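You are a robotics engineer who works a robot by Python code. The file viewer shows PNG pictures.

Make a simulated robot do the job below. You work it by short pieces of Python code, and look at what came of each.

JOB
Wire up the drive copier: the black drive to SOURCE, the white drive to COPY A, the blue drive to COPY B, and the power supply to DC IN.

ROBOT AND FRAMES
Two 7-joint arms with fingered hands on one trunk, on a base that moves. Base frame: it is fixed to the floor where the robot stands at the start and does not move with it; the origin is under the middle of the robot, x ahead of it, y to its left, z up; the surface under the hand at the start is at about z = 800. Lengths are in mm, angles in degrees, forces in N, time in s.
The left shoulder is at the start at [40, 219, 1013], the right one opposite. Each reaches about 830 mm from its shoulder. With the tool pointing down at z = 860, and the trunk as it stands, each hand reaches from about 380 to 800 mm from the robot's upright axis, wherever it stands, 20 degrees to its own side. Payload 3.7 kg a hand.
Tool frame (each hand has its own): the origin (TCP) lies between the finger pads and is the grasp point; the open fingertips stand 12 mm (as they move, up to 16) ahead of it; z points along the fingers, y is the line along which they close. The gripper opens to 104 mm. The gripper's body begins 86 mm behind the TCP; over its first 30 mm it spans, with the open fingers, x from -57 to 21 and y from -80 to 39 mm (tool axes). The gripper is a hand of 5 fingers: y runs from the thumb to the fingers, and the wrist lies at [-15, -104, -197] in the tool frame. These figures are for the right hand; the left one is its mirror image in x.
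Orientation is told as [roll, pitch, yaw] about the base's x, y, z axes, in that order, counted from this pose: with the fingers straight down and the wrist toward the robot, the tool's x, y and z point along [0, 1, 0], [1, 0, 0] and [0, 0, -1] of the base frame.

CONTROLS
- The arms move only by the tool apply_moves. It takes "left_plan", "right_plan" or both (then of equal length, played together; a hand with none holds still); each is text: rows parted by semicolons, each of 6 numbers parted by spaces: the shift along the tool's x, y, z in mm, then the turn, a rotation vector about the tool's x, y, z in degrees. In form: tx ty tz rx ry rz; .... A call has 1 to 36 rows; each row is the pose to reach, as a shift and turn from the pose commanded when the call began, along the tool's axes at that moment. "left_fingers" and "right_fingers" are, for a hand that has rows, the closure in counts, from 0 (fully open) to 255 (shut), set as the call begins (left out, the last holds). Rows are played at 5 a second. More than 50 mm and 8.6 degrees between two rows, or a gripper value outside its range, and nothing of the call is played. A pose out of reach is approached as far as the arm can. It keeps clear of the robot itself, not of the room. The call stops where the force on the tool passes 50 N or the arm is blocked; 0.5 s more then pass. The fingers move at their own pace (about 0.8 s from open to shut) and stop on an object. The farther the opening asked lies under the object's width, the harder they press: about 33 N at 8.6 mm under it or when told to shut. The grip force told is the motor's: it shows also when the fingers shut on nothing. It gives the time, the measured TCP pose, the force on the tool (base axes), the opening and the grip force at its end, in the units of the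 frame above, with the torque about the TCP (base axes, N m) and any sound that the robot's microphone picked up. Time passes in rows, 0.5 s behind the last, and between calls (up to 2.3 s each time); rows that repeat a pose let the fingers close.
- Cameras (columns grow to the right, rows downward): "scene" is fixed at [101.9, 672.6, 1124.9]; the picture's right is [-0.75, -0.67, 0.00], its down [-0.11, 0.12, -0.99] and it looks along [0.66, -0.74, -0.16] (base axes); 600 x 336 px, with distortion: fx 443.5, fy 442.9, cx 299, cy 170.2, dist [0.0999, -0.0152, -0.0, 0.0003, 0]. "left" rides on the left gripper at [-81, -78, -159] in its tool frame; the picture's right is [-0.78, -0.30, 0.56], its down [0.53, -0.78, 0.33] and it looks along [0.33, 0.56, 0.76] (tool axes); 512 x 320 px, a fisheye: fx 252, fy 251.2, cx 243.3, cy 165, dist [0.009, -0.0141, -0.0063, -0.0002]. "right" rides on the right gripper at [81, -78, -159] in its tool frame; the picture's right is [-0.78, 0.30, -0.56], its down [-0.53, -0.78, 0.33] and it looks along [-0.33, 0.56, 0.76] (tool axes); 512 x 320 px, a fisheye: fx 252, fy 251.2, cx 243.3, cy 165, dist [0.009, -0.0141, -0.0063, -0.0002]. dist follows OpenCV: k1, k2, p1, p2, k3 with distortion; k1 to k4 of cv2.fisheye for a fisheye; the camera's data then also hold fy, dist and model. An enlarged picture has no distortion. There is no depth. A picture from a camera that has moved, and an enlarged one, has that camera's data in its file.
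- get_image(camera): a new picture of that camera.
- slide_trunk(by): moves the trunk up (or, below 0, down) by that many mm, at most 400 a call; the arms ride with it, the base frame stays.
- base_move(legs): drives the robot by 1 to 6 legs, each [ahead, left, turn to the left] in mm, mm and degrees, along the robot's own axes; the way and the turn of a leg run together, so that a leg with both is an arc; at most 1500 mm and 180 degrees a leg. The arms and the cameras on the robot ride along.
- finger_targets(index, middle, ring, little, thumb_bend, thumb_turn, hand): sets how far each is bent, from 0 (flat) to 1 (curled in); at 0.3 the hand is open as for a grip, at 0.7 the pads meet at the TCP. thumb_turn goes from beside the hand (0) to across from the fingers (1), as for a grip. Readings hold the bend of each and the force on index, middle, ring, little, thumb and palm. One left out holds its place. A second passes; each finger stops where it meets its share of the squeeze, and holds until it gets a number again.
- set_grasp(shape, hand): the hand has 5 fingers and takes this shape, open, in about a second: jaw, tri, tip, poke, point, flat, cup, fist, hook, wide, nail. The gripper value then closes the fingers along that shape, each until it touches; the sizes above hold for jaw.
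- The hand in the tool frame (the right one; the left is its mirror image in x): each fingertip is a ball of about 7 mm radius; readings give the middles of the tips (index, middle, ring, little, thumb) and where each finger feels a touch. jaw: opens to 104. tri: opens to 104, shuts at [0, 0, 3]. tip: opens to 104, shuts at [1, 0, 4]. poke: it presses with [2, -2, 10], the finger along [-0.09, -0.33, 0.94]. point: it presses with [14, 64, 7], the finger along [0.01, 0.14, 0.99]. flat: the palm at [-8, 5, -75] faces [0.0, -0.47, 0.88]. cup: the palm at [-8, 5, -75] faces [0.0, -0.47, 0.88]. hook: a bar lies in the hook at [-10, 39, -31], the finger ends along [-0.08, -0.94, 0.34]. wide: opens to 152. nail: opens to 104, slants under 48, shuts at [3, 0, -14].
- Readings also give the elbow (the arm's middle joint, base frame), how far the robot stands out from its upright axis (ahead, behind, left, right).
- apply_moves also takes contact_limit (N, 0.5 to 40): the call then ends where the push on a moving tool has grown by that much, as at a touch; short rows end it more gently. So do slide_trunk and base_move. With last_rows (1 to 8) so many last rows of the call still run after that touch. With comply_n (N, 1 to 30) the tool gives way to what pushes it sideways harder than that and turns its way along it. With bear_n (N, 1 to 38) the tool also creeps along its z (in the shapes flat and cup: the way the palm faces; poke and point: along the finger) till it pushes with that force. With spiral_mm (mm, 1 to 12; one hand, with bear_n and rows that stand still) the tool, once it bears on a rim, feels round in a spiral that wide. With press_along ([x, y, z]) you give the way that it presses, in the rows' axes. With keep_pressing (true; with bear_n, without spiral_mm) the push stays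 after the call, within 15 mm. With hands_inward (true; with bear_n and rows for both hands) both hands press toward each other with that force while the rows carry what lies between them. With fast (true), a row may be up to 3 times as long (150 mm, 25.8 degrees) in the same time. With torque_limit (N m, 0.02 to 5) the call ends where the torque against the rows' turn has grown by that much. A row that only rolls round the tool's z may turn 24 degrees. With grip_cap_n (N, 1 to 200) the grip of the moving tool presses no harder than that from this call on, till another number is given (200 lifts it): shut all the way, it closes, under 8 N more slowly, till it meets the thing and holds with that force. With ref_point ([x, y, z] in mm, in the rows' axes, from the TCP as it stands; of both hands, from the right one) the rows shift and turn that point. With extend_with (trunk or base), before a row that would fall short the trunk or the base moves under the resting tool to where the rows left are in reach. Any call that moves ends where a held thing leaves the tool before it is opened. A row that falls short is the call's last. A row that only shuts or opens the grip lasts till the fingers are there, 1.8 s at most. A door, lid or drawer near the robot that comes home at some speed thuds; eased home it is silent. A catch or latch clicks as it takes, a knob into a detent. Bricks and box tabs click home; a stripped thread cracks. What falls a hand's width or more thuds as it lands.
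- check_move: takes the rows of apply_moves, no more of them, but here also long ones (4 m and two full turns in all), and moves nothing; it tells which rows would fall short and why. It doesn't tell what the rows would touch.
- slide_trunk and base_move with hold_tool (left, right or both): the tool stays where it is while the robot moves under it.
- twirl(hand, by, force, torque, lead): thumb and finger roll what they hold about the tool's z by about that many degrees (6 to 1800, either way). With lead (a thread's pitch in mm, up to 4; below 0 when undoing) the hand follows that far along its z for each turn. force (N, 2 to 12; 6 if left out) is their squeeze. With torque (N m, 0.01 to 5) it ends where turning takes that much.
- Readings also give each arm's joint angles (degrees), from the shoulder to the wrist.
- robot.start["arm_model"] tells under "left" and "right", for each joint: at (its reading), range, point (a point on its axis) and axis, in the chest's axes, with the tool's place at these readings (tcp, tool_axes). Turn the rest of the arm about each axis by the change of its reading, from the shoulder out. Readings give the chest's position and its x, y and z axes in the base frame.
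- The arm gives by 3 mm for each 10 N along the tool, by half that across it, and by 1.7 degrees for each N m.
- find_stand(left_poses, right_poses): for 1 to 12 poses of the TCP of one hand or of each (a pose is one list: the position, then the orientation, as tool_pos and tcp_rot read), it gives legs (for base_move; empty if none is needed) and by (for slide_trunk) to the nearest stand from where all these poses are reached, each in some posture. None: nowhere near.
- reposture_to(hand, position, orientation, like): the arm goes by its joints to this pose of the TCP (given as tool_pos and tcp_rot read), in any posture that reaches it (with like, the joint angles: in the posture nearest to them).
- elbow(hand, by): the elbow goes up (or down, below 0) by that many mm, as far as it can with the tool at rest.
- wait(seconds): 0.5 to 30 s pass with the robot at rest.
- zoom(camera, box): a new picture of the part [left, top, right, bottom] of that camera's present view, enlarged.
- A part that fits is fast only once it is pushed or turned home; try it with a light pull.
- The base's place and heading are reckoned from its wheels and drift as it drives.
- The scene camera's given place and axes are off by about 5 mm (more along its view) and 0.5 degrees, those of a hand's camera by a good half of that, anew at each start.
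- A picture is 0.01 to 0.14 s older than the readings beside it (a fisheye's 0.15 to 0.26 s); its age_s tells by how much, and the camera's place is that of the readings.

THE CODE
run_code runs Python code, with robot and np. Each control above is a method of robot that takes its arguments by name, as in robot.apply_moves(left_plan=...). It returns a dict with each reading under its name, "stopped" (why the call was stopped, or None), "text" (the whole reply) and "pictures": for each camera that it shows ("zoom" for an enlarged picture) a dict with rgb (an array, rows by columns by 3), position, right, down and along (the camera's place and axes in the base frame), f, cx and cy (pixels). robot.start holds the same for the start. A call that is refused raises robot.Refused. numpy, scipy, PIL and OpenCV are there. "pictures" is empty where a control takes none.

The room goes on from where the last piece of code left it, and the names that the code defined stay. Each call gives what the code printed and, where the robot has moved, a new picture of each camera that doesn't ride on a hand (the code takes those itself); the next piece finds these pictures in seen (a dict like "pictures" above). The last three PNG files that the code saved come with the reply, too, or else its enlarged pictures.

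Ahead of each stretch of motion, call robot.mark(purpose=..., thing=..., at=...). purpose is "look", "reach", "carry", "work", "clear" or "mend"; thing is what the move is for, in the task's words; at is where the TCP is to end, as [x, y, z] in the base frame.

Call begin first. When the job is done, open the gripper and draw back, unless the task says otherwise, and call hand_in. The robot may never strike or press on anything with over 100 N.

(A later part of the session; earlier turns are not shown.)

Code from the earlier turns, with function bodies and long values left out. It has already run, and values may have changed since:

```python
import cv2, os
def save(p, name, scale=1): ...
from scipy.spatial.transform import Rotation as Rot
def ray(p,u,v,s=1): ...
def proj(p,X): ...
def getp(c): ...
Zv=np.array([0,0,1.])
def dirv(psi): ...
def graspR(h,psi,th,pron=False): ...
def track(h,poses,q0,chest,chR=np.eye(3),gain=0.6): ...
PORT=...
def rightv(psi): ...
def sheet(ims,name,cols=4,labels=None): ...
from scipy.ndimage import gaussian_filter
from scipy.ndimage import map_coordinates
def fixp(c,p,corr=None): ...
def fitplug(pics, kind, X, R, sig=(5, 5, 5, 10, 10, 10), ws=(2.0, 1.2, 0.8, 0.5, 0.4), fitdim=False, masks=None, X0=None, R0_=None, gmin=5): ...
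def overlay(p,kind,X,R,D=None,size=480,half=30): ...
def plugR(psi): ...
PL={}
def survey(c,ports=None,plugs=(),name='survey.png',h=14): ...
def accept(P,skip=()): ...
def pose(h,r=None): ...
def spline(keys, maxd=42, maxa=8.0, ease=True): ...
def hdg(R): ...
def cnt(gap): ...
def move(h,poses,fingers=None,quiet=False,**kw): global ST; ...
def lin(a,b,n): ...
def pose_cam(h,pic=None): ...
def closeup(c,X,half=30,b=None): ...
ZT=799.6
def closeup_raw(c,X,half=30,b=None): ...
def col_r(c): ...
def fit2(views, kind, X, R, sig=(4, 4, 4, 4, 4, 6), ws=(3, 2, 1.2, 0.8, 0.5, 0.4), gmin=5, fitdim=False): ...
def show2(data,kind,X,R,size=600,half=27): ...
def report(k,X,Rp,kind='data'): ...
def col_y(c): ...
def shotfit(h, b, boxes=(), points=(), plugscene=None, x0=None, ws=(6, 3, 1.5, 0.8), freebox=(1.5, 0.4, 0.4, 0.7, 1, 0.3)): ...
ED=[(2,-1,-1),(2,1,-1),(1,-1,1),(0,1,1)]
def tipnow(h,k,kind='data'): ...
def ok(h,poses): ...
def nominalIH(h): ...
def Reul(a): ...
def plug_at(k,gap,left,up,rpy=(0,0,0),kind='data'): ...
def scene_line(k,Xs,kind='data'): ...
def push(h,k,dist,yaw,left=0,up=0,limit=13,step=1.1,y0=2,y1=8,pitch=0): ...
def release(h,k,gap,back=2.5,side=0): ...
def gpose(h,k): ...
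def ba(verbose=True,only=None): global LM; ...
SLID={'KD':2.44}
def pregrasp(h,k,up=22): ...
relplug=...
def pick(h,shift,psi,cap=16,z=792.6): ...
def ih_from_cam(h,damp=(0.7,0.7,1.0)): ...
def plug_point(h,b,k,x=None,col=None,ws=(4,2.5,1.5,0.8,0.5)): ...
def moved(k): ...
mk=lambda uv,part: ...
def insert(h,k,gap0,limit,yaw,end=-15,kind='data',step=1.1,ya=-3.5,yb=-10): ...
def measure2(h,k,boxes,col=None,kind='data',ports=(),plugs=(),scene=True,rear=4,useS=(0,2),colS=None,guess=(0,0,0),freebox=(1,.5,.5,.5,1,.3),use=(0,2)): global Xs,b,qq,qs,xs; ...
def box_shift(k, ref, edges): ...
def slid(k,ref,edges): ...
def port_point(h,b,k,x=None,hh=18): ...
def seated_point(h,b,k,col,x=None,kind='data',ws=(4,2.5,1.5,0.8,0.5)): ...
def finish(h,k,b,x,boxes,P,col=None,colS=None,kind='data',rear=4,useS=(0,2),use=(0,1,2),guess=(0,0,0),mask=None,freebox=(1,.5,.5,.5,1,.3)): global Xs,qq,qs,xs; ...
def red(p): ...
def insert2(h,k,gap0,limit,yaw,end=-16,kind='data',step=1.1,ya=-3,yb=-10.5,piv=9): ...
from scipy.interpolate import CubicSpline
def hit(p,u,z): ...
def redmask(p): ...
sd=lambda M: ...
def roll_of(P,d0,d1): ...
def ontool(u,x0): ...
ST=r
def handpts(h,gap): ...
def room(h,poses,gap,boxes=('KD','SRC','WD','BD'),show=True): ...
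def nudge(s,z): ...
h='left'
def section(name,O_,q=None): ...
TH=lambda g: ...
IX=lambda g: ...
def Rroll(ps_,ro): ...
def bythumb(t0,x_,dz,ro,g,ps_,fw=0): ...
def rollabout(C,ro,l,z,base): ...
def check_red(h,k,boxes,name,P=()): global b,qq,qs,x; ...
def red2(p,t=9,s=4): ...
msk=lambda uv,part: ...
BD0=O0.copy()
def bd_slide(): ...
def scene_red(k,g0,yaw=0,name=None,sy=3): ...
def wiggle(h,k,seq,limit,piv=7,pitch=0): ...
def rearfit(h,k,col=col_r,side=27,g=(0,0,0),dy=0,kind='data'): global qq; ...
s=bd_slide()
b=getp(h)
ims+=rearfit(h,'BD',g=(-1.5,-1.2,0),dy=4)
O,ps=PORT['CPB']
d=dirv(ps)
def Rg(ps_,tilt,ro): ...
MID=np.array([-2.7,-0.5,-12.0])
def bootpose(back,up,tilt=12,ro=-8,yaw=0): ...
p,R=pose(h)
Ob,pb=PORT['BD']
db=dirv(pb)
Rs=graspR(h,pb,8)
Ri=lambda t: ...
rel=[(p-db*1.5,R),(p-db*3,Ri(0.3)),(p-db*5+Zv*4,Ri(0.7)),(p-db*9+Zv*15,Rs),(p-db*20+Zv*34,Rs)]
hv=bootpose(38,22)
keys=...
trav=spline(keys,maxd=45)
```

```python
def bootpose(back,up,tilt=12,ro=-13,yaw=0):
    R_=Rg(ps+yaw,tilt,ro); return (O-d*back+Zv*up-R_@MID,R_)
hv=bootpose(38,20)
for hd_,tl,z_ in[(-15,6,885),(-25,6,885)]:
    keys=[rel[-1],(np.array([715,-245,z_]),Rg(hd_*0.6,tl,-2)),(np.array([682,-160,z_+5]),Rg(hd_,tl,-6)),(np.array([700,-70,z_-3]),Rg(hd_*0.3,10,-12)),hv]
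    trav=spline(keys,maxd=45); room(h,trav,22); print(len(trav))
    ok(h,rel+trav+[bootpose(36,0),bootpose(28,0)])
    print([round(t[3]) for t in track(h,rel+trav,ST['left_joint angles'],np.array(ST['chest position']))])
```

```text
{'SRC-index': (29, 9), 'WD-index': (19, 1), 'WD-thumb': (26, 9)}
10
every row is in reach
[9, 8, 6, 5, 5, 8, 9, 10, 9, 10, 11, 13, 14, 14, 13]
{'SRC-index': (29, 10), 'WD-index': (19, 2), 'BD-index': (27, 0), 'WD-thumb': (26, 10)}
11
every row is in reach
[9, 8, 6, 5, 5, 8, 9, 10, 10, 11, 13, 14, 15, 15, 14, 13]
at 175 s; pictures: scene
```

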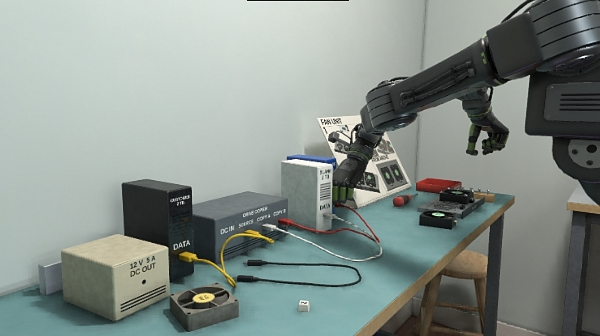

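```python
hd_,tl,z_=-15,6,885
keys=[rel[-1],(np.array([715,-245,z_]),Rg(hd_*0.6,tl,-2)),(np.array([682,-160,z_+5]),Rg(hd_,tl,-6)),(np.array([700,-70,z_-3]),Rg(hd_*0.3,10,-12)),hv]
trav=spline(keys,maxd=45)
robot.mark(purpose='clear',thing='red cable plug in the blue drive',at=[float(v) for v in rel[-1][0]])
r=move(h,rel,cnt(22))
robot.mark(purpose='mend',thing='red cable plug in COPY B: press it fully home',at=[float(v) for v in bootpose(35,0)[0]])
r=move(h,trav)
b=getp(h); save(b,'c46_a.png',2); pc,Rc=pose_cam(h,b)
X,Rp=plug_at('CPB',-7.7,0,0); qq=closeup(h,X,34,b)
save(qq,'c46_b.png',1.3); save(closeup('scene',np.array([770,-150,845.]),90),'c46_c.png',2)
```

```text
t 176.8 stopped: None | chest [244.9, -335.8, 1220.7] robot [241.9, -333.5, 0.3]
  left [776.6, -258.4, 868.3] [-8.0, 0.2, 96.3] F [0.5, 0.3, -0.4] Tq [0.01, 0.0, 0.03] gap 22.0 grip 0.1 
    q [71.1, 1.0, -89.9, 59.1, 51.8, -110.9, 156.2] elbow [583.5, -129.5, 1118.6] tips [-2.4, 17.8, -12.8] [-2.4, -19.3, -15.7] ff [0.0, 0.0, 0.1, 0.0, 0.1, 0.1]
  > left joints allow a turn about the tool's z of: [150.0, -40.0]
  err [-1.21  0.53  0.4 ] [-0.2  -0.02  0.18]
t 179.9 stopped: None | chest [244.3, -332.6, 1220.1] robot [241.9, -333.5, 0.3]
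  left [754.7, -53.0, 853.3] [-11.9, 12.9, 96.4] F [-0.6, -0.1, 0.1] Tq [0.01, 0.04, -0.01] gap 22.0 grip 0.0 
    q [69.9, 43.4, -90.5, 92.4, 53.1, -92.2, 154.5] elbow [510.1, 91.2, 1136.2] tips [-3.0, 18.8, -13.3] [-2.4, -19.3, -15.7] ff [0.0, 0.0, 0.0, 0.0, 0.1, 0.0]
  > left joints allow a turn about the tool's z of: [360.0, -40.0]
  err [ 0.85 -0.81  0.55] [0.09 0.11 0.21]
at 180 s; pictures: scene, c46_a.png, c46_b.png, c46_c.png
```

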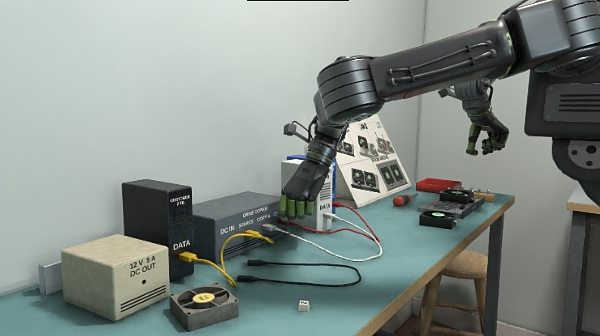

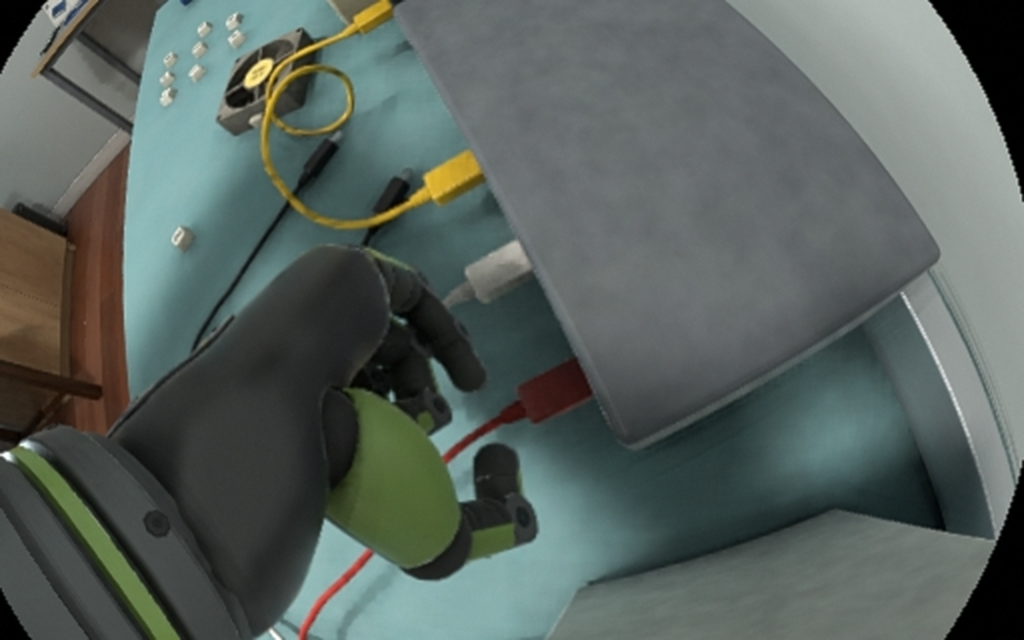

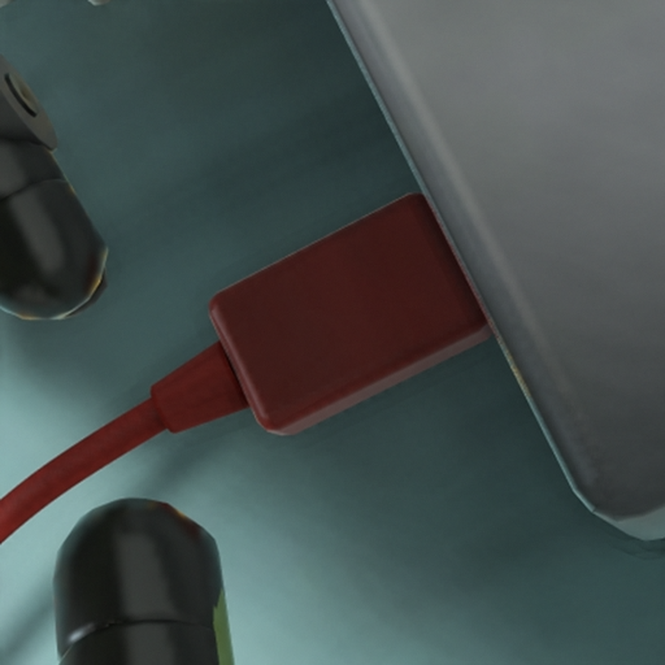

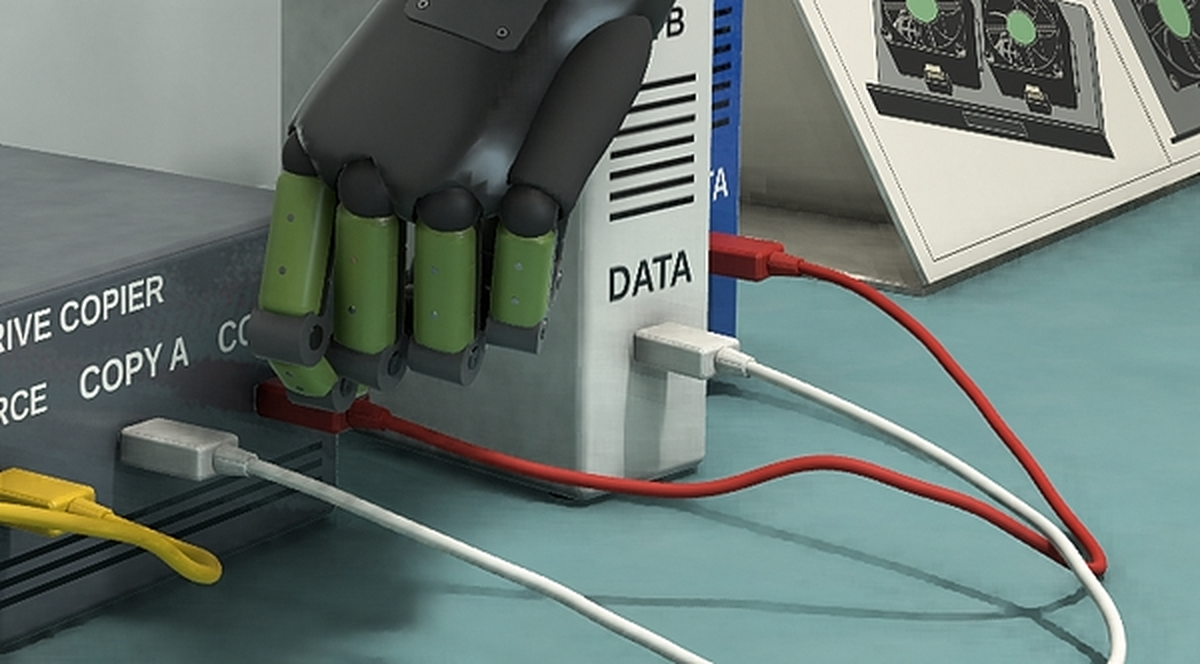

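```python
HOVB=b
P=[];ims=[]
for k,col in(('SRC',col_y),('CPA',None)):
    a,im=seated_point(h,b,k,col); P+=a; ims+=im
x,SS,dB=shotfit(h,b,[('SRC',[(1,-1,1),(1,1,1)])],P,ws=(7,4,2,1)); XHOV=x
qq=fixp(h,closeup_raw(h,X,34,b),x)
Xa,Ra,data=fit2([(qq,(0,2),col_r,1,lambda uv,part:uv[:,0]<proj(qq,X+Rp[:,0]*9)[0])],'data',X,Rp,sig=(3,3,.05,.5,.5,3),ws=(3,2,1.2,.7,.5)); report('CPB',Xa,Ra); ims+=show2(data,'data',Xa,Ra,size=400)
qs=closeup('scene',X,24); v0=proj(qs,X-Rp[:,0]*13+Zv*1)[1]
Xs,Rs_,data=fit2([(red(qs),(0,2),lambda c:c[...,0]>128,1,None)],'data',X,Rp,sig=(3,.2,1,1,1,2),ws=(2,1.2,.7,.5)); report('CPB',Xs,Rs_); ims+=[overlay(qs,'data',Xs,Rs_,size=400,half=22)]
sheet(ims,'c47_a.png',4); save(qs,'c47_b.png',2)
q0=fixp(h,b,x); pcx=q0['position']+ (pc-fixp(h,b)['position']); 
mid=pc+Rc@MID; Xc=fit2([(closeup(h,X,34,b),(0,2),col_r,1,lambda uv,part:uv[:,0]<proj(qq,X+Rp[:,0]*9)[0])],'data',X,Rp,sig=(3,3,.05,.5,.5,3),ws=(4,3,2,1.2,.7,.5))[0]
print('pinch middle from plug centre (fwd,left,up): camera',(mid-Xc)@plugR(ps),'map',(pose(h)[0]+pose(h)[1]@MID-X)@plugR(ps))
```

```text
fit [765.42  68.1  844.81] [-1.28 -0.29  6.42] [(110, 0.09)] +- [0.05 0.05 0.05 0.44 0.38 0.31] 
fit [771.85  11.19 844.83] [-0.07 -0.37  7.2 ] [(106, 0.03)] +- [0.06 0.03 0.05 0.49 0.43 0.24] 
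shot [-1.38  1.97  0.38  0.11  0.48  0.  ] +- [0.93 1.06 1.26 0.27 0.26 0.17] box [-0.42 -0.    0.   -0.13  0.    0.02] [(36, 0.14)] points [0.6, 0.3] scene []
fit [777.56 -47.31 844.85] [ 0.06 -0.01  7.3 ] [(64, 0.03)] +- [0.09 0.03 0.05 0.49 0.49 0.2 ] 
tip to CPB: gap -8.6  left 0.5  up 0.0 | roll pitch yaw [ 0.06 -0.01  1.13]
fit [777.03 -47.37 844.47] [ 0.58 -1.72  7.37] [(72, 0.09)] +- [0.17 0.2  0.1  0.71 0.27 0.77] 
tip to CPB: gap -8.1  left 0.5  up 0.3 | roll pitch yaw [ 0.58 -1.72  1.2 ]
fit [777.83 -45.72 844.85] [ 0.04 -0.    7.38] [(62, 0.02)] +- [0.11 0.03 0.05 0.49 0.49 0.2 ] 
pinch middle from plug centre (fwd,left,up): camera [-24.78  -1.74  21.08] map [-22.28  -0.92  20.55]
at 180 s; pictures: c47_a.png, c47_b.png
```

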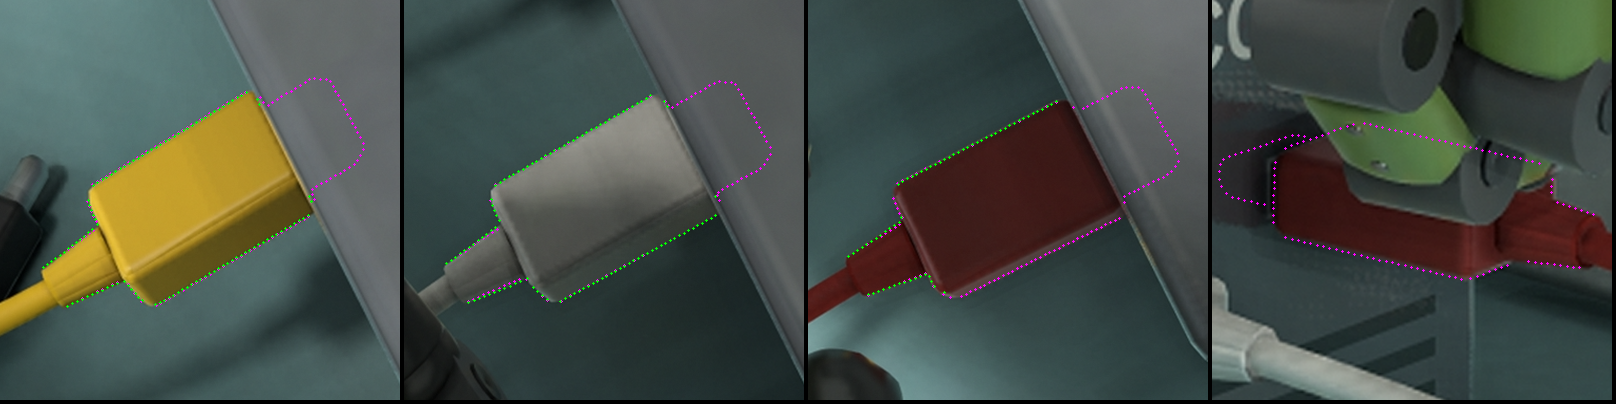

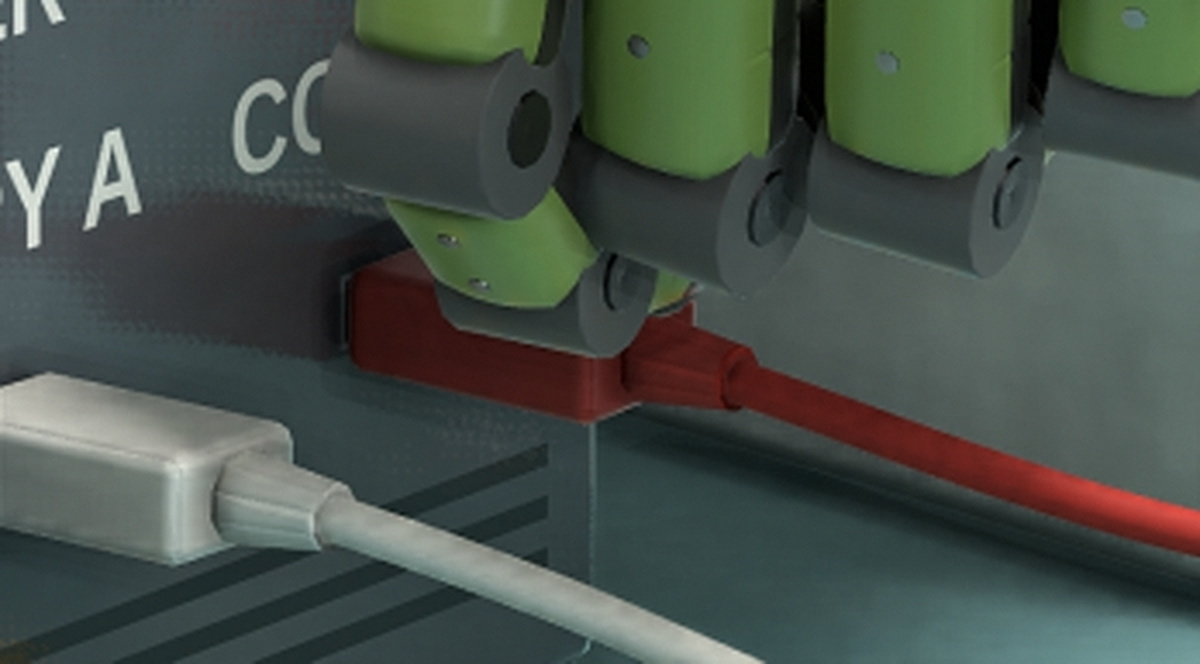

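```python
p,R=pose(h); lfc=-rightv(ps)
path=[(p+d*a+lfc*l+Zv*z,R) for a,l,z in[(0.8,0.6,-5),(1.6,1.3,-11),(2.2,1.5,-17),(2.4,1.5,-21),(2.4,1.5,-22.5)]]
r=move(h,path,contact_limit=3)
if not r['stopped']:
    p,R=pose(h); r=move(h,[(p,R)]*2+[(p+d*s,R) for s in np.arange(1,9.1,1.0)],255,grip_cap_n=7,contact_limit=9)
b=getp(h); save(closeup(h,X-d*10,34,b),'c48_a.png',1.3); qs=closeup('scene',X,24); save(qs,'c48_b.png',2)
```

```text
t 181.5 stopped: None | chest [244.3, -332.5, 1220.1] robot [241.9, -333.5, 0.3]
  left [756.7, -51.1, 829.3] [-11.9, 12.9, 96.4] F [0.1, 0.5, -1.0] Tq [-0.01, -0.02, 0.03] gap 22.0 grip 0.0 
    q [67.6, 42.2, -91.0, 89.4, 51.4, -89.6, 154.4] elbow [509.4, 85.6, 1127.8] tips [-3.0, 18.8, -13.3] [-2.4, -19.3, -15.7] ff [0.1, 0.2, 0.0, 0.1, 0.0, 0.0]
  > left joints allow a turn about the tool's z of: [360.0, -40.0]
  err [-0.22  0.15 -1.5 ] [0. 0. 0.]
t 184.9 stopped: stopped in row 10 (left hand): the force on the tool changed by as much as was asked; the commanded pose now lies on the row's line, as far along as the tool got | chest [243.8, -332.4, 1220.0] robot [241.9, -333.5, 0.3]
  left [757.6, -50.4, 829.2] [-11.9, 12.9, 96.5] F [-4.1, 0.9, -0.1] Tq [-0.03, -0.04, 0.04] gap 1.4 grip 6.9 
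    q [67.4, 42.0, -90.7, 88.9, 51.3, -89.6, 154.1] elbow [508.7, 85.5, 1122.4] tips [-4.5, 6.1, -13.8] [-2.6, -11.0, -16.1] ff [7.0, 0.1, 0.1, 0.0, 4.4, 0.0]
  > left_touch: [[-6.2, 2.3, -13.2], -, -, -, [-2.7, -5.4, -16.2]]
  > left joints allow a turn about the tool's z of: [360.0, -40.0]
  > stopped in row 10 (left hand): the force on the tool changed by as much as was asked; the commanded pose now lies on the row's line, as far along as the tool got
  err [-8.05 -0.27 -0.1 ] [-0.  -0.   0.1]
at 185 s; pictures: scene, c48_a.png, c48_b.png
```

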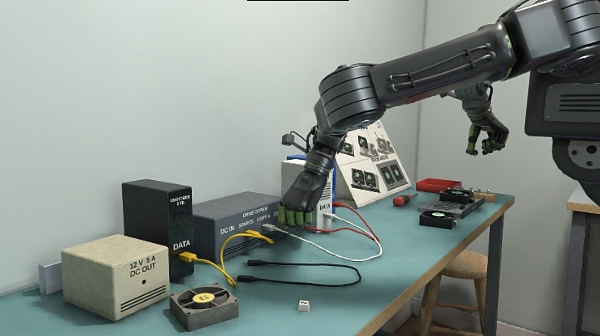

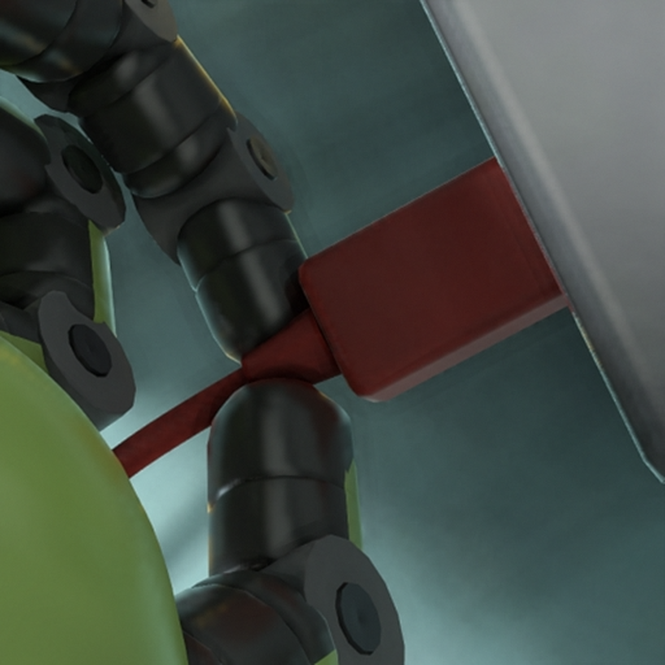

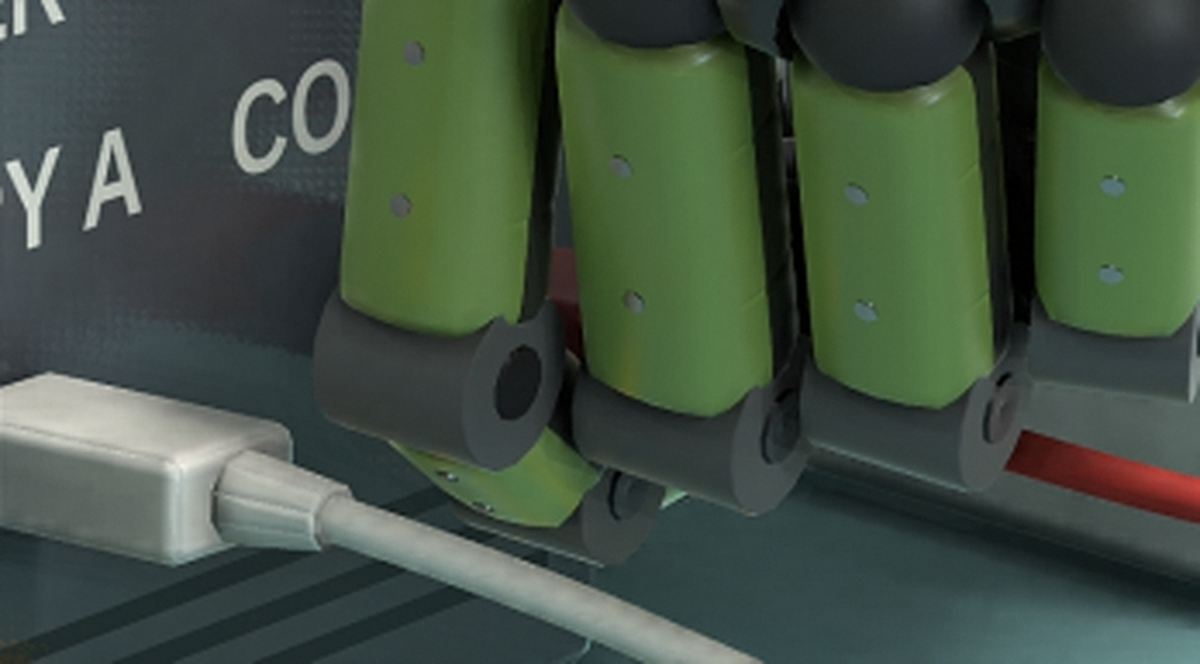

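```python
P=[]
for k,col in(('SRC',col_y),('CPA',None)):
    a,im=seated_point(h,b,k,col); P+=a
x,SS,dB=shotfit(h,b,[('SRC',[(1,-1,1),(1,1,1)])],P,ws=(7,4,2,1))
qq=fixp(h,closeup_raw(h,X,34,b),x)
Xa,Ra,data=fit2([(qq,(0,),col_r,1,lambda uv,part:uv[:,0]<proj(qq,X+Rp[:,0]*4)[0])],'data',X,Rp,sig=(3,3,.05,.5,.5,3),ws=(3,2,1.2,.7,.5)); report('CPB',Xa,Ra)
YH=fixp(h,closeup_raw(h,np.array([700,150,835.]),105,b),x); save(YH,'c49_a.png',2)
YS=closeup('scene',np.array([700,170,835.]),95); save(YS,'c49_b.png',2)
```

```text
fit [765.97  68.3  844.81] [-1.68 -0.23  6.38] [(100, 0.1)] +- [0.06 0.06 0.05 0.4  0.36 0.33] 
fit [772.37  11.65 844.82] [-0.01 -0.44  7.09] [(93, 0.04)] +- [0.06 0.04 0.05 0.5  0.42 0.27] 
shot [-1.72  2.57 -0.4   0.11  0.51  0.03] +- [0.82 1.05 1.2  0.3  0.26 0.18] box [-0.46 -0.    0.   -0.22  0.    0.03] [(32, 0.12)] points [0.5, 0.4] scene []
fit [777.95 -47.67 844.85] [-0.01 -0.04  8.78] [(37, 0.01)] +- [0.06 0.04 0.05 0.5  0.49 0.31] 
tip to CPB: gap -8.9  left 0.6  up 0.0 | roll pitch yaw [-0.01 -0.04  2.61]
at 185 s; pictures: c49_a.png, c49_b.png
```

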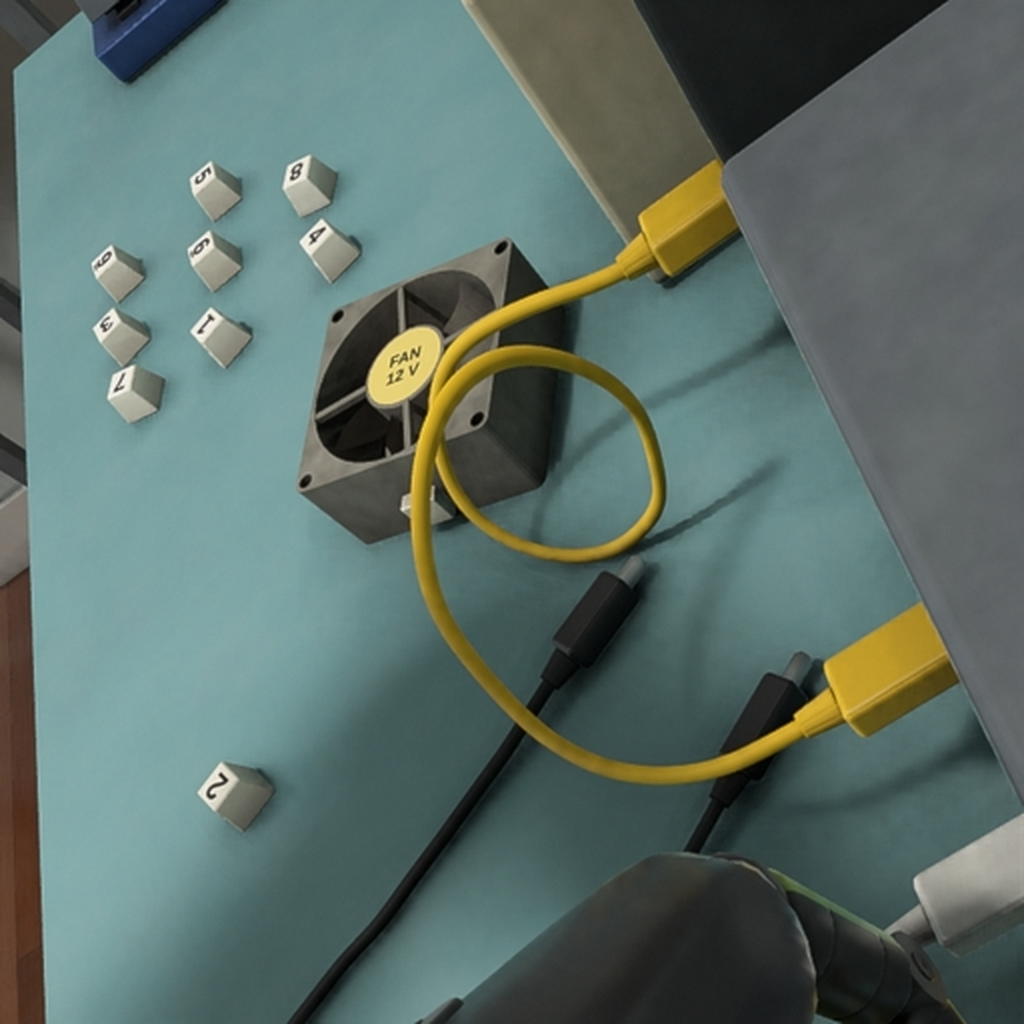

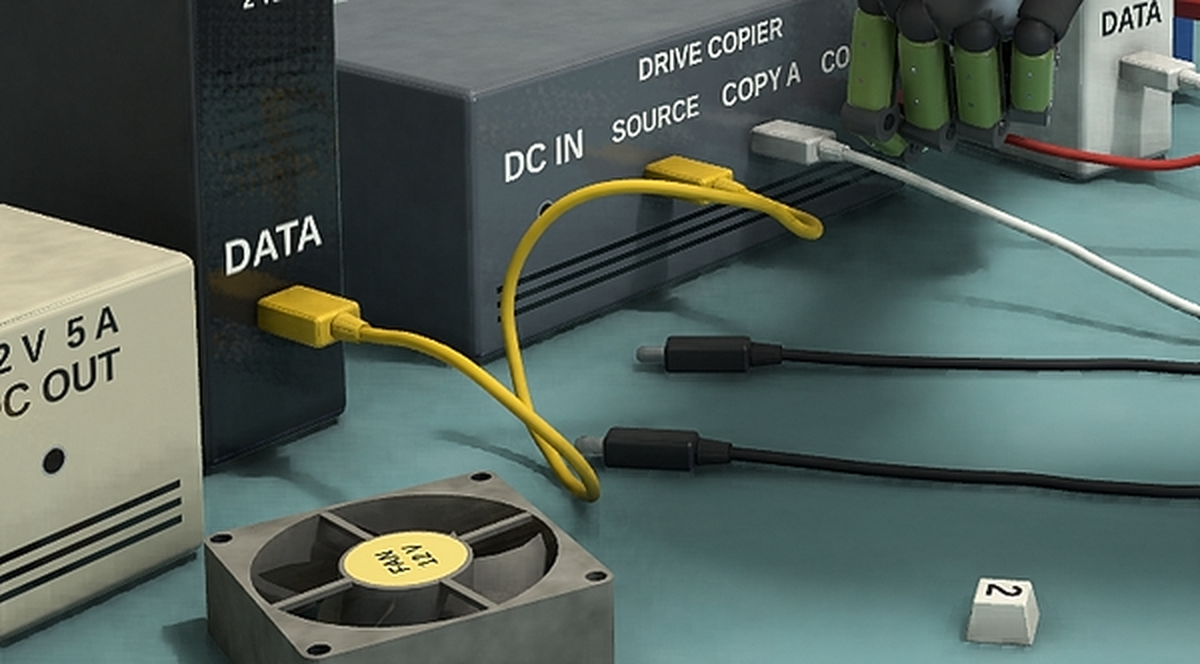

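```python
def ymask(p):
    im=np.asarray(p['rgb']).astype(np.float32); return (im[...,0]-im[...,2]>55)&(im[...,0]>im[...,1]*1.05)
uh=np.array([(620,270),(560,293),(500,317),(455,352),(437,400),(442,460),(470,510),(520,545),(580,554),(630,537),(657,495),(650,440),(620,390),(570,362),(520,353),(475,368),(440,410),(423,480),(423,550),(445,625),(490,685),(550,740),(610,768),(670,775),(730,762),(795,730)])/2
Ds=gaussian_filter(sd(ymask(YS)),1)
for u in uh:
    o,d_=ray(YH,*u); ts=np.arange(120,420,0.5); Xr_=o+ts[:,None]*d_; Xr_=Xr_[(Xr_[:,2]>799)&(Xr_[:,2]<900)]
    uv=proj(YS,Xr_); dd=map_coordinates(Ds,[uv[:,1],uv[:,0]],order=1,mode='constant',cval=99)
    loc=[i for i in range(1,len(dd)-1) if dd[i]<=dd[i-1] and dd[i]<dd[i+1] and dd[i]<3]
    print(u*2,[(np.round(Xr_[i]).astype(int).tolist(),round(float(dd[i]),1)) for i in loc])
print(PL['k1'][0],hdg(PL['k1'][1]),PL['k2'][0],hdg(PL['k2'][1]))
```

```text
[620. 270.] [([724, 229, 845], -3.4)]
[560. 293.] [([707, 229, 848], -2.8)]
[500. 317.] [([688, 231, 850], -3.2)]
[455. 352.] [([696, 172, 879], -2.8), ([678, 215, 857], -2.6), ([671, 232, 848], -2.5)]
[437. 400.] [([691, 158, 881], -3.0), ([659, 226, 843], -2.5), ([658, 228, 842], -4.0)]
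[442. 460.] [([690, 140, 881], -6.8), ([647, 223, 830], -5.4)]
[470. 510.] [([691, 130, 875], -9.3), ([647, 213, 820], -2.3), ([644, 217, 818], -1.9)]
[520. 545.] [([699, 119, 870], -9.1), ([655, 203, 810], -0.4)]
[580. 554.] [([711, 112, 867], -9.2), ([672, 192, 806], -2.4), ([670, 196, 803], -2.1)]
[630. 537.] [([723, 110, 867], -7.2), ([690, 188, 807], -4.9)]
[657. 495.] [([732, 115, 868], 0.9), ([730, 121, 863], -3.2), ([706, 187, 815], -3.8)]
[650. 440.] [([732, 136, 865], -2.8), ([716, 183, 832], -2.7), ([712, 196, 824], -2.7)]
[620. 390.] [([727, 155, 865], -2.8), ([727, 156, 864], -2.8), ([725, 162, 861], -0.6), ([724, 166, 858], 0.8), ([723, 168, 857], 0.9), ([719, 180, 849], -2.4), ([718, 182, 848], -2.5), ([711, 206, 833], -2.7)]
[570. 362.] [([717, 170, 867], -2.4), ([716, 173, 865], -2.7), ([715, 175, 864], -2.5), ([715, 176, 863], -2.5), ([714, 177, 862], -2.5), ([714, 178, 862], -2.5), ([714, 179, 861], -2.4), ([713, 181, 860], -2.5), ([713, 181, 860], -2.5), ([701, 216, 840], -2.9)]
[520. 353.] [([707, 173, 872], -2.9), ([706, 178, 869], -1.6), ([704, 183, 867], -0.4), ([703, 185, 865], -0.2), ([699, 196, 859], -2.5), ([699, 197, 859], -2.5), ([688, 224, 844], -2.5)]
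[475. 368.] [([700, 166, 878], -2.7), ([680, 212, 853], -2.7), ([674, 227, 844], -2.7)]
[440. 410.] [([694, 149, 884], 1.9), ([691, 156, 880], -3.2), ([657, 227, 840], -4.3)]
[423. 480.] [([684, 139, 879], -9.1), ([638, 223, 828], -2.8), ([635, 228, 825], -2.1)]
[423. 550.] [([677, 128, 874], -5.0)]
[445. 625.] [([673, 114, 866], -3.1)]
[490. 685.] [([677, 100, 858], -4.6)]
[550. 740.] [([684, 86, 850], -3.2)]
[610. 768.] [([695, 75, 846], -3.4)]
[670. 775.] [([708, 68, 843], -4.8)]
[730. 762.] [([723, 64, 843], -3.2)]
[795. 730.] [([740, 64, 844], -4.0)]
[672.22 166.85 804.55] 35.40279076341083 [725.08  97.96 804.25] 30.820128038001478
at 185 s; pictures: none, as the robot has not moved
```

```python
YC=np.array([(724,229,845),(707,229,848),(688,231,850),(671,232,848),(658,227,842),(647,223,830),(645,215,819),(655,203,810),(671,194,805),(690,188,807),(706,187,815),(716,183,832),(719,181,849),(714,178,862),(707,173,872),(700,166,878),(691,156,880),(684,139,879),(677,128,874),(673,114,866),(677,100,858),(684,86,850),(695,75,846),(708,68,843),(723,64,843),(740,64,844)],float)
def dense(C,step=3):
    t=np.r_[0,np.cumsum(np.linalg.norm(np.diff(C,axis=0),axis=1))]; return CubicSpline(t,C)(np.arange(0,t[-1],step))
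def cableroom(h,poses,gap,C):
    D=dense(C); out=[]
    for p,R in poses:
        best=(999,'')
        for n,S in handpts(h,gap).items():
            W=p+S[:,:3]@R.T; dd=(np.linalg.norm(W[:,None]-D[None],axis=2)-S[:,3:4]-2).min(); best=min(best,(round(float(dd)),n[0]))
        out.append(best)
    print(' '.join(f'{a}{n}' for a,n in out))
# black plugs, from the scene and from the hand picture
for k,X_,ps_ in(('k1',(672,167),35.4),('k2',(716.5,103),41.8)):
    for q_ in(closeup('scene',np.r_[X_,ZT+5]),fixp(h,closeup_raw(h,np.r_[X_,ZT+5],32,b),x)):
        Xa,Ra,D,st=fitplug([q_],'dc',np.r_[X_,ZT+5],plugR(ps_),sig=(6,6,0.02,.3,.3,15),ws=(3,2,1.2,0.8,0.5)); print(k,Xa,round(hdg(Ra),1),st)
nominalIH(h); g=gpose(h,'k1'); d1=dirv(35.4)
p,R=pose(h)
S1=(g[0]-d1*62+Zv*20,g[1])
rel=[(p-d*2,R),(p-d*4+Zv*6,R),(p-d*9+Zv*22,R)]
keys=[rel[-1],(np.array([700,-40,878.]),Rg(8,10,-8)),(np.array([622,30,872.]),Rg(22,8,-3)),(S1[0]+[-10,-14,22],S1[1]),S1]
trav=spline(keys,maxd=45); room(h,rel+trav,21); cableroom(h,trav,21,YC); print(len(trav))
ok(h,rel+trav+[g]); cableroom(h,[(g[0]-d1*s,g[1]) for s in(60,50,40,30,20,10,0)],21,YC)
for t in track(h,rel+trav+[g],ST['left_joint angles'],np.array(ST['chest position'])): print(np.round(t[0]),round(t[1],1),round(t[3]),t[4])
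```

```text
k1 [672.15 166.97 804.6 ] 34.7 (92, 0.1488553718853338)
k1 [672.85 166.86 804.6 ] 36.5 (94, 0.09398682714273625)
k2 [716.05 103.44 804.6 ] 40.4 (93, 0.12063120884867562)
k2 [717.02 103.15 804.6 ] 42.9 (85, 0.06477343353067858)
{'table-index': (20, 10), 'SRC-index': (27, 0), 'table-thumb': (21, 10), 'SRC-thumb': (28, 0), 'WD-thumb': (27, 0), 'WD-palm': (20, 0)}
76i 85i 82i 76i 71i 48t 31t 24t
8
every row is in reach
23t 13t 3t -6t -13t -10t -3t
[ 52.  40. -68.  89.  39. -99. 145.] 0.0 16 [ 487.79   76.58 1068.38]
[  48.   39.  -61.   90.   35. -102.  142.] 0.0 13 [ 480.28   72.13 1053.67]
[  49.   40.  -61.   93.   37. -104.  143.] 0.0 11 [ 481.02   78.46 1061.86]
[  54.   43.  -68.   98.   41. -106.  148.] 0.0 9 [ 483.5    91.4  1082.44]
[  62.   49.  -80.  107.   49. -108.  157.] 0.0 7 [ 481.82  112.85 1117.9 ]
[  64.   54.  -84.  112.   53. -110.  164.] 0.0 5 [ 467.02  130.71 1131.94]
[  60.   58.  -82.  113.   54. -111.  168.] 0.0 4 [ 443.14  146.99 1131.55]
[  55.   62.  -78.  111.   53. -111.  169.] 0.0 3 [ 419.08  159.56 1128.92]
[  48.   64.  -72.  105.   52. -110.  167.] 0.0 5 [ 404.16  163.65 1120.51]
[  41.   62.  -64.   99.   47. -108.  162.] 0.0 7 [ 397.63  158.9  1101.54]
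[  36.   59.  -57.   95.   42. -108.  159.] 0.0 7 [ 393.71  151.82 1083.27]
[  37.   51.  -51.   77.   34. -103.  146.] 0.0 12 [ 419.38  125.16 1059.75]
at 185 s; pictures: scene, 957_zoom.png, 959_zoom.png, 960_zoom.png
```

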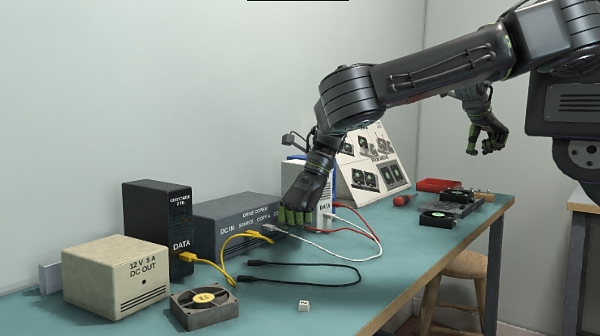

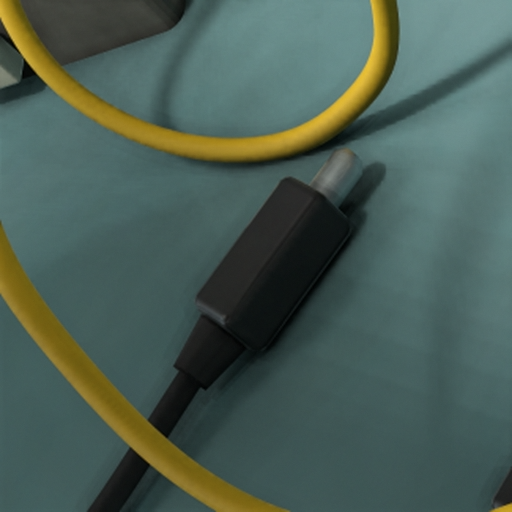

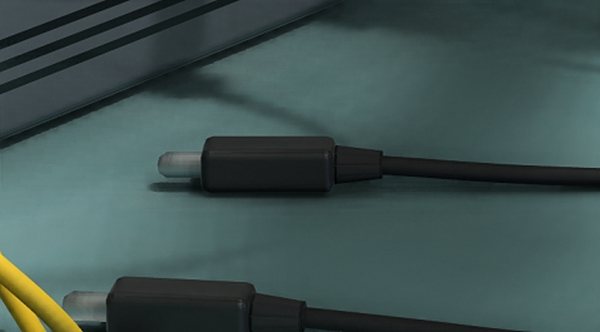

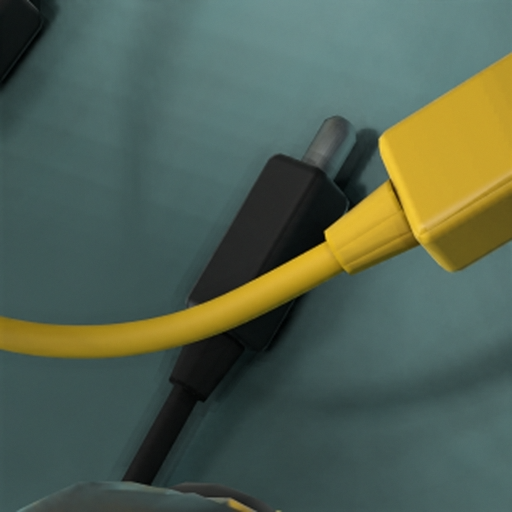

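```python
PL['k1']=(np.array([672.4,166.9,804.6]),plugR(35.6)); g=gpose(h,'k1'); d1=dirv(35.6)
S1=(g[0]-d1*50+Zv*16,graspR(h,33,8))
keys=[rel[-1],(np.array([700,-40,875.]),Rg(6,9,-8)),(np.array([630,35,862.]),Rg(17,7,-4)),(S1[0]+[-10,-16,18],Rg(28,7,-1)),S1]
trav=spline(keys,maxd=45); cableroom(h,trav,21,YC)
if ok(h,rel+trav+[g]):
    robot.mark(purpose='clear',thing='red cable plug in COPY B',at=[float(v) for v in rel[-1][0]])
    r=move(h,[(p,R)]+rel,cnt(21),grip_cap_n=16)
    robot.mark(purpose='reach',thing='power cable plug for the power supply',at=[float(v) for v in g[0]])
    r=move(h,trav)
    shift,psi,ims=relplug(h,'k1',None); sheet(ims,'c50_a.png',2); save(b,'c50_b.png',2)
    save(closeup('scene',np.array([690,130,835.]),110),'c50_c.png',2)
```

```text
76i 82i 73i 61i 55i 41t 23t 14t
every row is in reach
t 187.2 stopped: None | chest [244.0, -332.6, 1220.1] robot [241.9, -333.5, 0.3]
  left [750.0, -51.5, 852.3] [-12.1, 12.9, 96.4] F [0.4, 0.0, -0.8] Tq [-0.01, 0.02, -0.02] gap 21.8 grip 0.0 
    q [68.9, 44.0, -89.4, 93.5, 52.3, -92.9, 154.8] elbow [506.0, 93.3, 1134.7] tips [-1.1, 18.7, -13.9] [-3.5, -19.2, -14.9] ff [0.0, 0.0, 0.0, 0.0, 0.1, 0.0]
  > left joints allow a turn about the tool's z of: [360.0, -50.0]
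  err [ 1.35 -0.13  1.1 ] [ 0.02 -0.19 -0.06]
t 189.2 stopped: None | chest [242.9, -332.2, 1222.0] robot [241.9, -333.5, 0.3]
  left [626.8, 136.8, 809.4] [-7.8, 0.0, 122.8] F [1.5, 0.8, 0.3] Tq [-0.02, -0.02, 0.02] gap 21.8 grip 0.0 
    q [61.2, 62.3, -92.7, 93.1, 54.3, -95.7, 164.1] elbow [423.8, 159.6, 1141.1] tips [-1.1, 18.7, -13.9] [-3.5, -19.2, -14.9] ff [0.0, 0.0, 0.1, 0.0, 0.0, 0.0]
  > left joints allow a turn about the tool's z of: [130.0, -20.0]
  err [-1.65  0.14  0.98] [-0.11  0.17 -0.2 ]
fit [672.09 170.58 805.24] [-0.04 -0.04 35.79] [(134, 0.04)] +- [0.05 0.03 0.05 0.27 0.29 0.17] 
camera asks for a shift of [42.47 32.03] | map asks [42.3  28.97] | heading 35.8 | reading [626.8 136.8 809.4] camera [626.33 137.41 810.67]
at 189 s; pictures: scene, c50_a.png, c50_b.png, c50_c.png
```

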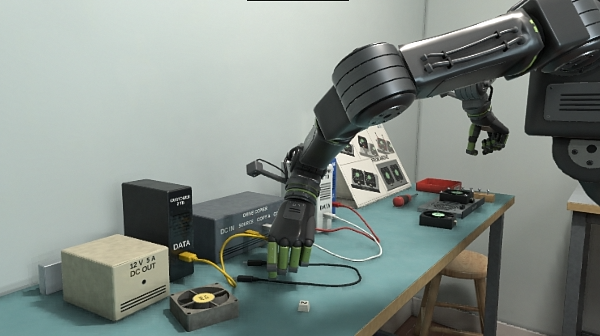

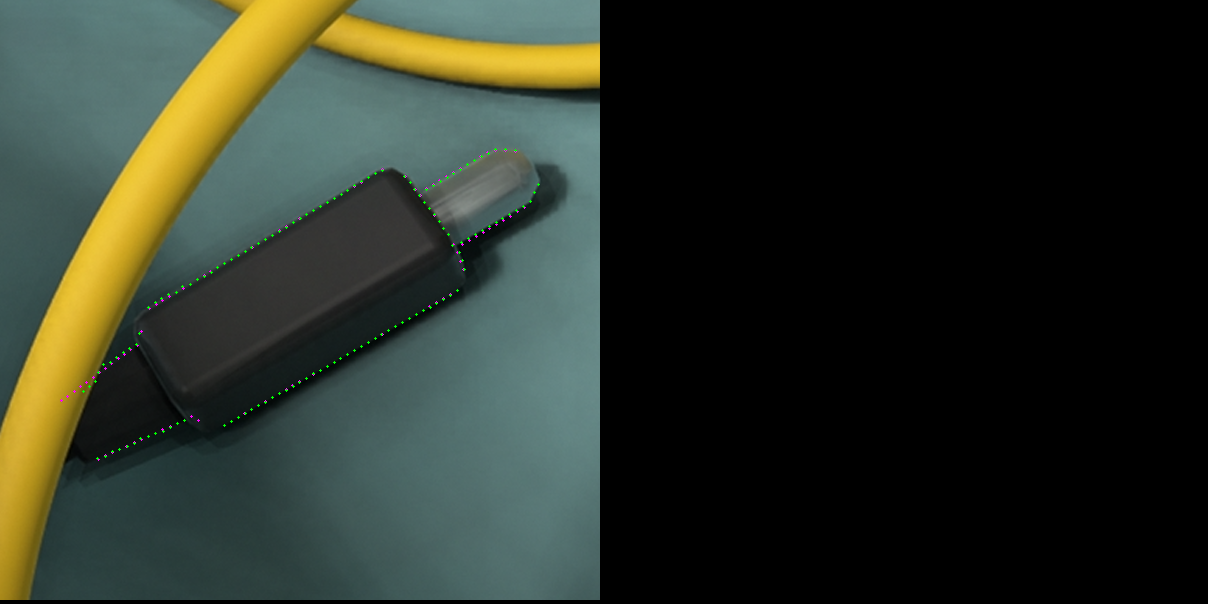

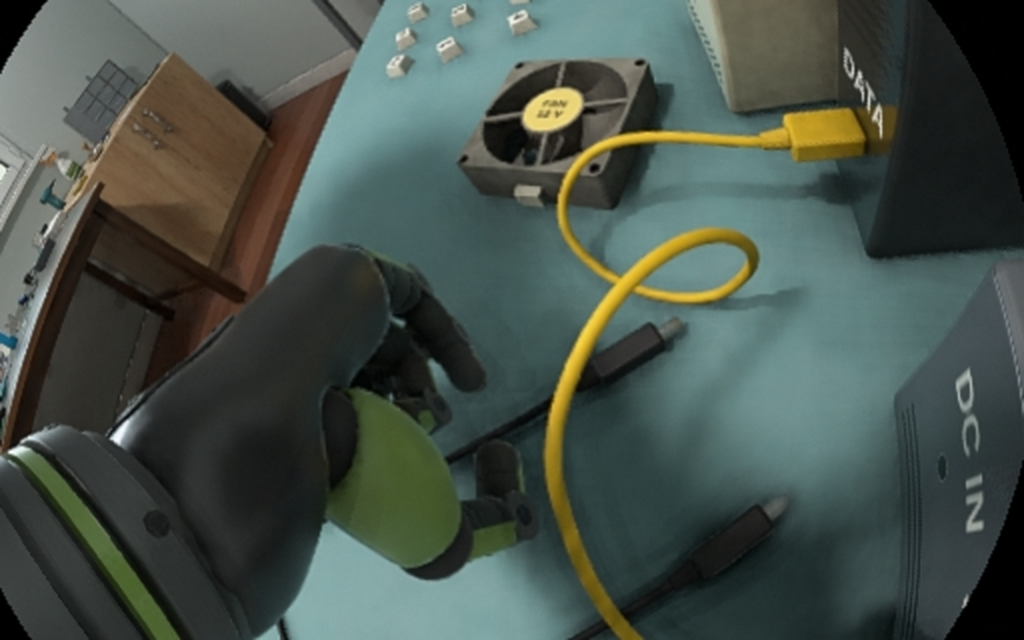

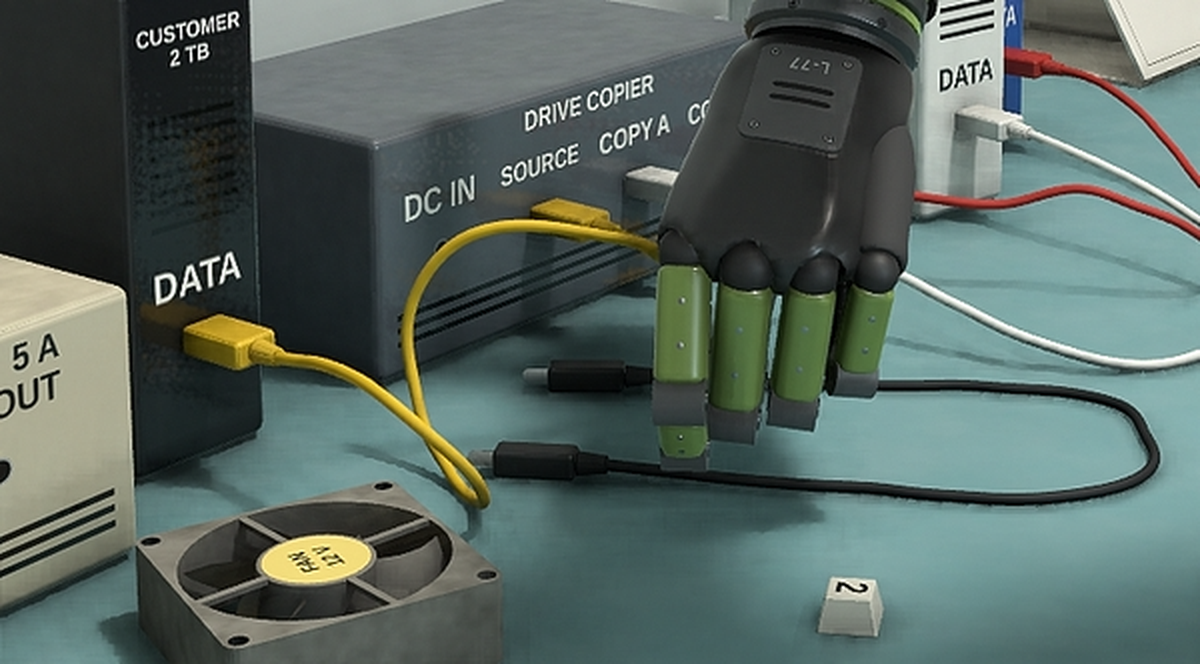

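```python
P1=survey('left',ports=['DCIN'],name='c51_s.png',h=16); accept(P1)
Xk,Rk=plug_at('KD',-9,0,0); save(closeup(h,Xk,30,b),'c51_k.png',1.2)
p,R=pose(h); gp=(np.r_[p[:2]+shift-d1[:2]*1.0,792.6],graspR(h,psi,8))
dd=gp[0]-p; path=[]
for t,z in[(0.12,12),(0.3,7),(0.5,4.5),(0.7,4),(0.87,4),(0.97,3.5),(1,2.5)]:
    path.append((np.r_[(p+dd*t)[:2],792.6+z],lin((p,R),gp,[min(1,t*2)])[0][1]))
path+=[(gp[0]+Zv*z,gp[1]) for z in np.arange(1.5,-4.1,-1.0)]
r=move(h,path,contact_limit=2.5)
b=getp(h); save(b,'c51_a.png',2); save(closeup('scene',np.array([700,160,835.]),90),'c51_b.png',2)
```

```text
left DCIN score 0.79 [-3.83 -0.97] cos 0.39
t 192.9 stopped: stopped in row 11 (left hand): the force on the tool changed by as much as was asked; the commanded pose now lies on the row's line, as far along as the tool got | chest [242.9, -332.2, 1222.0] robot [241.9, -333.5, 0.3]
  left [670.4, 169.1, 792.7] [-8.0, 0.0, 125.7] F [-0.6, 0.2, 1.0] Tq [0.0, -0.02, 0.02] gap 21.4 grip 0.0 
    q [61.2, 55.9, -90.9, 75.6, 55.1, -91.6, 156.3] elbow [452.5, 140.5, 1129.7] tips [-1.1, 18.7, -13.9] [-2.8, -19.1, -15.3] ff [0.6, 0.0, 0.1, 0.1, 0.8, 0.0]
  > left_touch: [[-2.3, 18.2, -6.8], -, -, -, [2.1, -21.5, -7.8]]
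  > left joints allow a turn about the tool's z of: [360.0, -40.0]
  > stopped in row 11 (left hand): the force on the tool changed by as much as was asked; the commanded pose now lies on the row's line, as far along as the tool got
  err [1.94 0.85 3.6 ] [-0.   -0.   -0.09]
at 193 s; pictures: scene, c51_k.png, c51_a.png, c51_b.png
```

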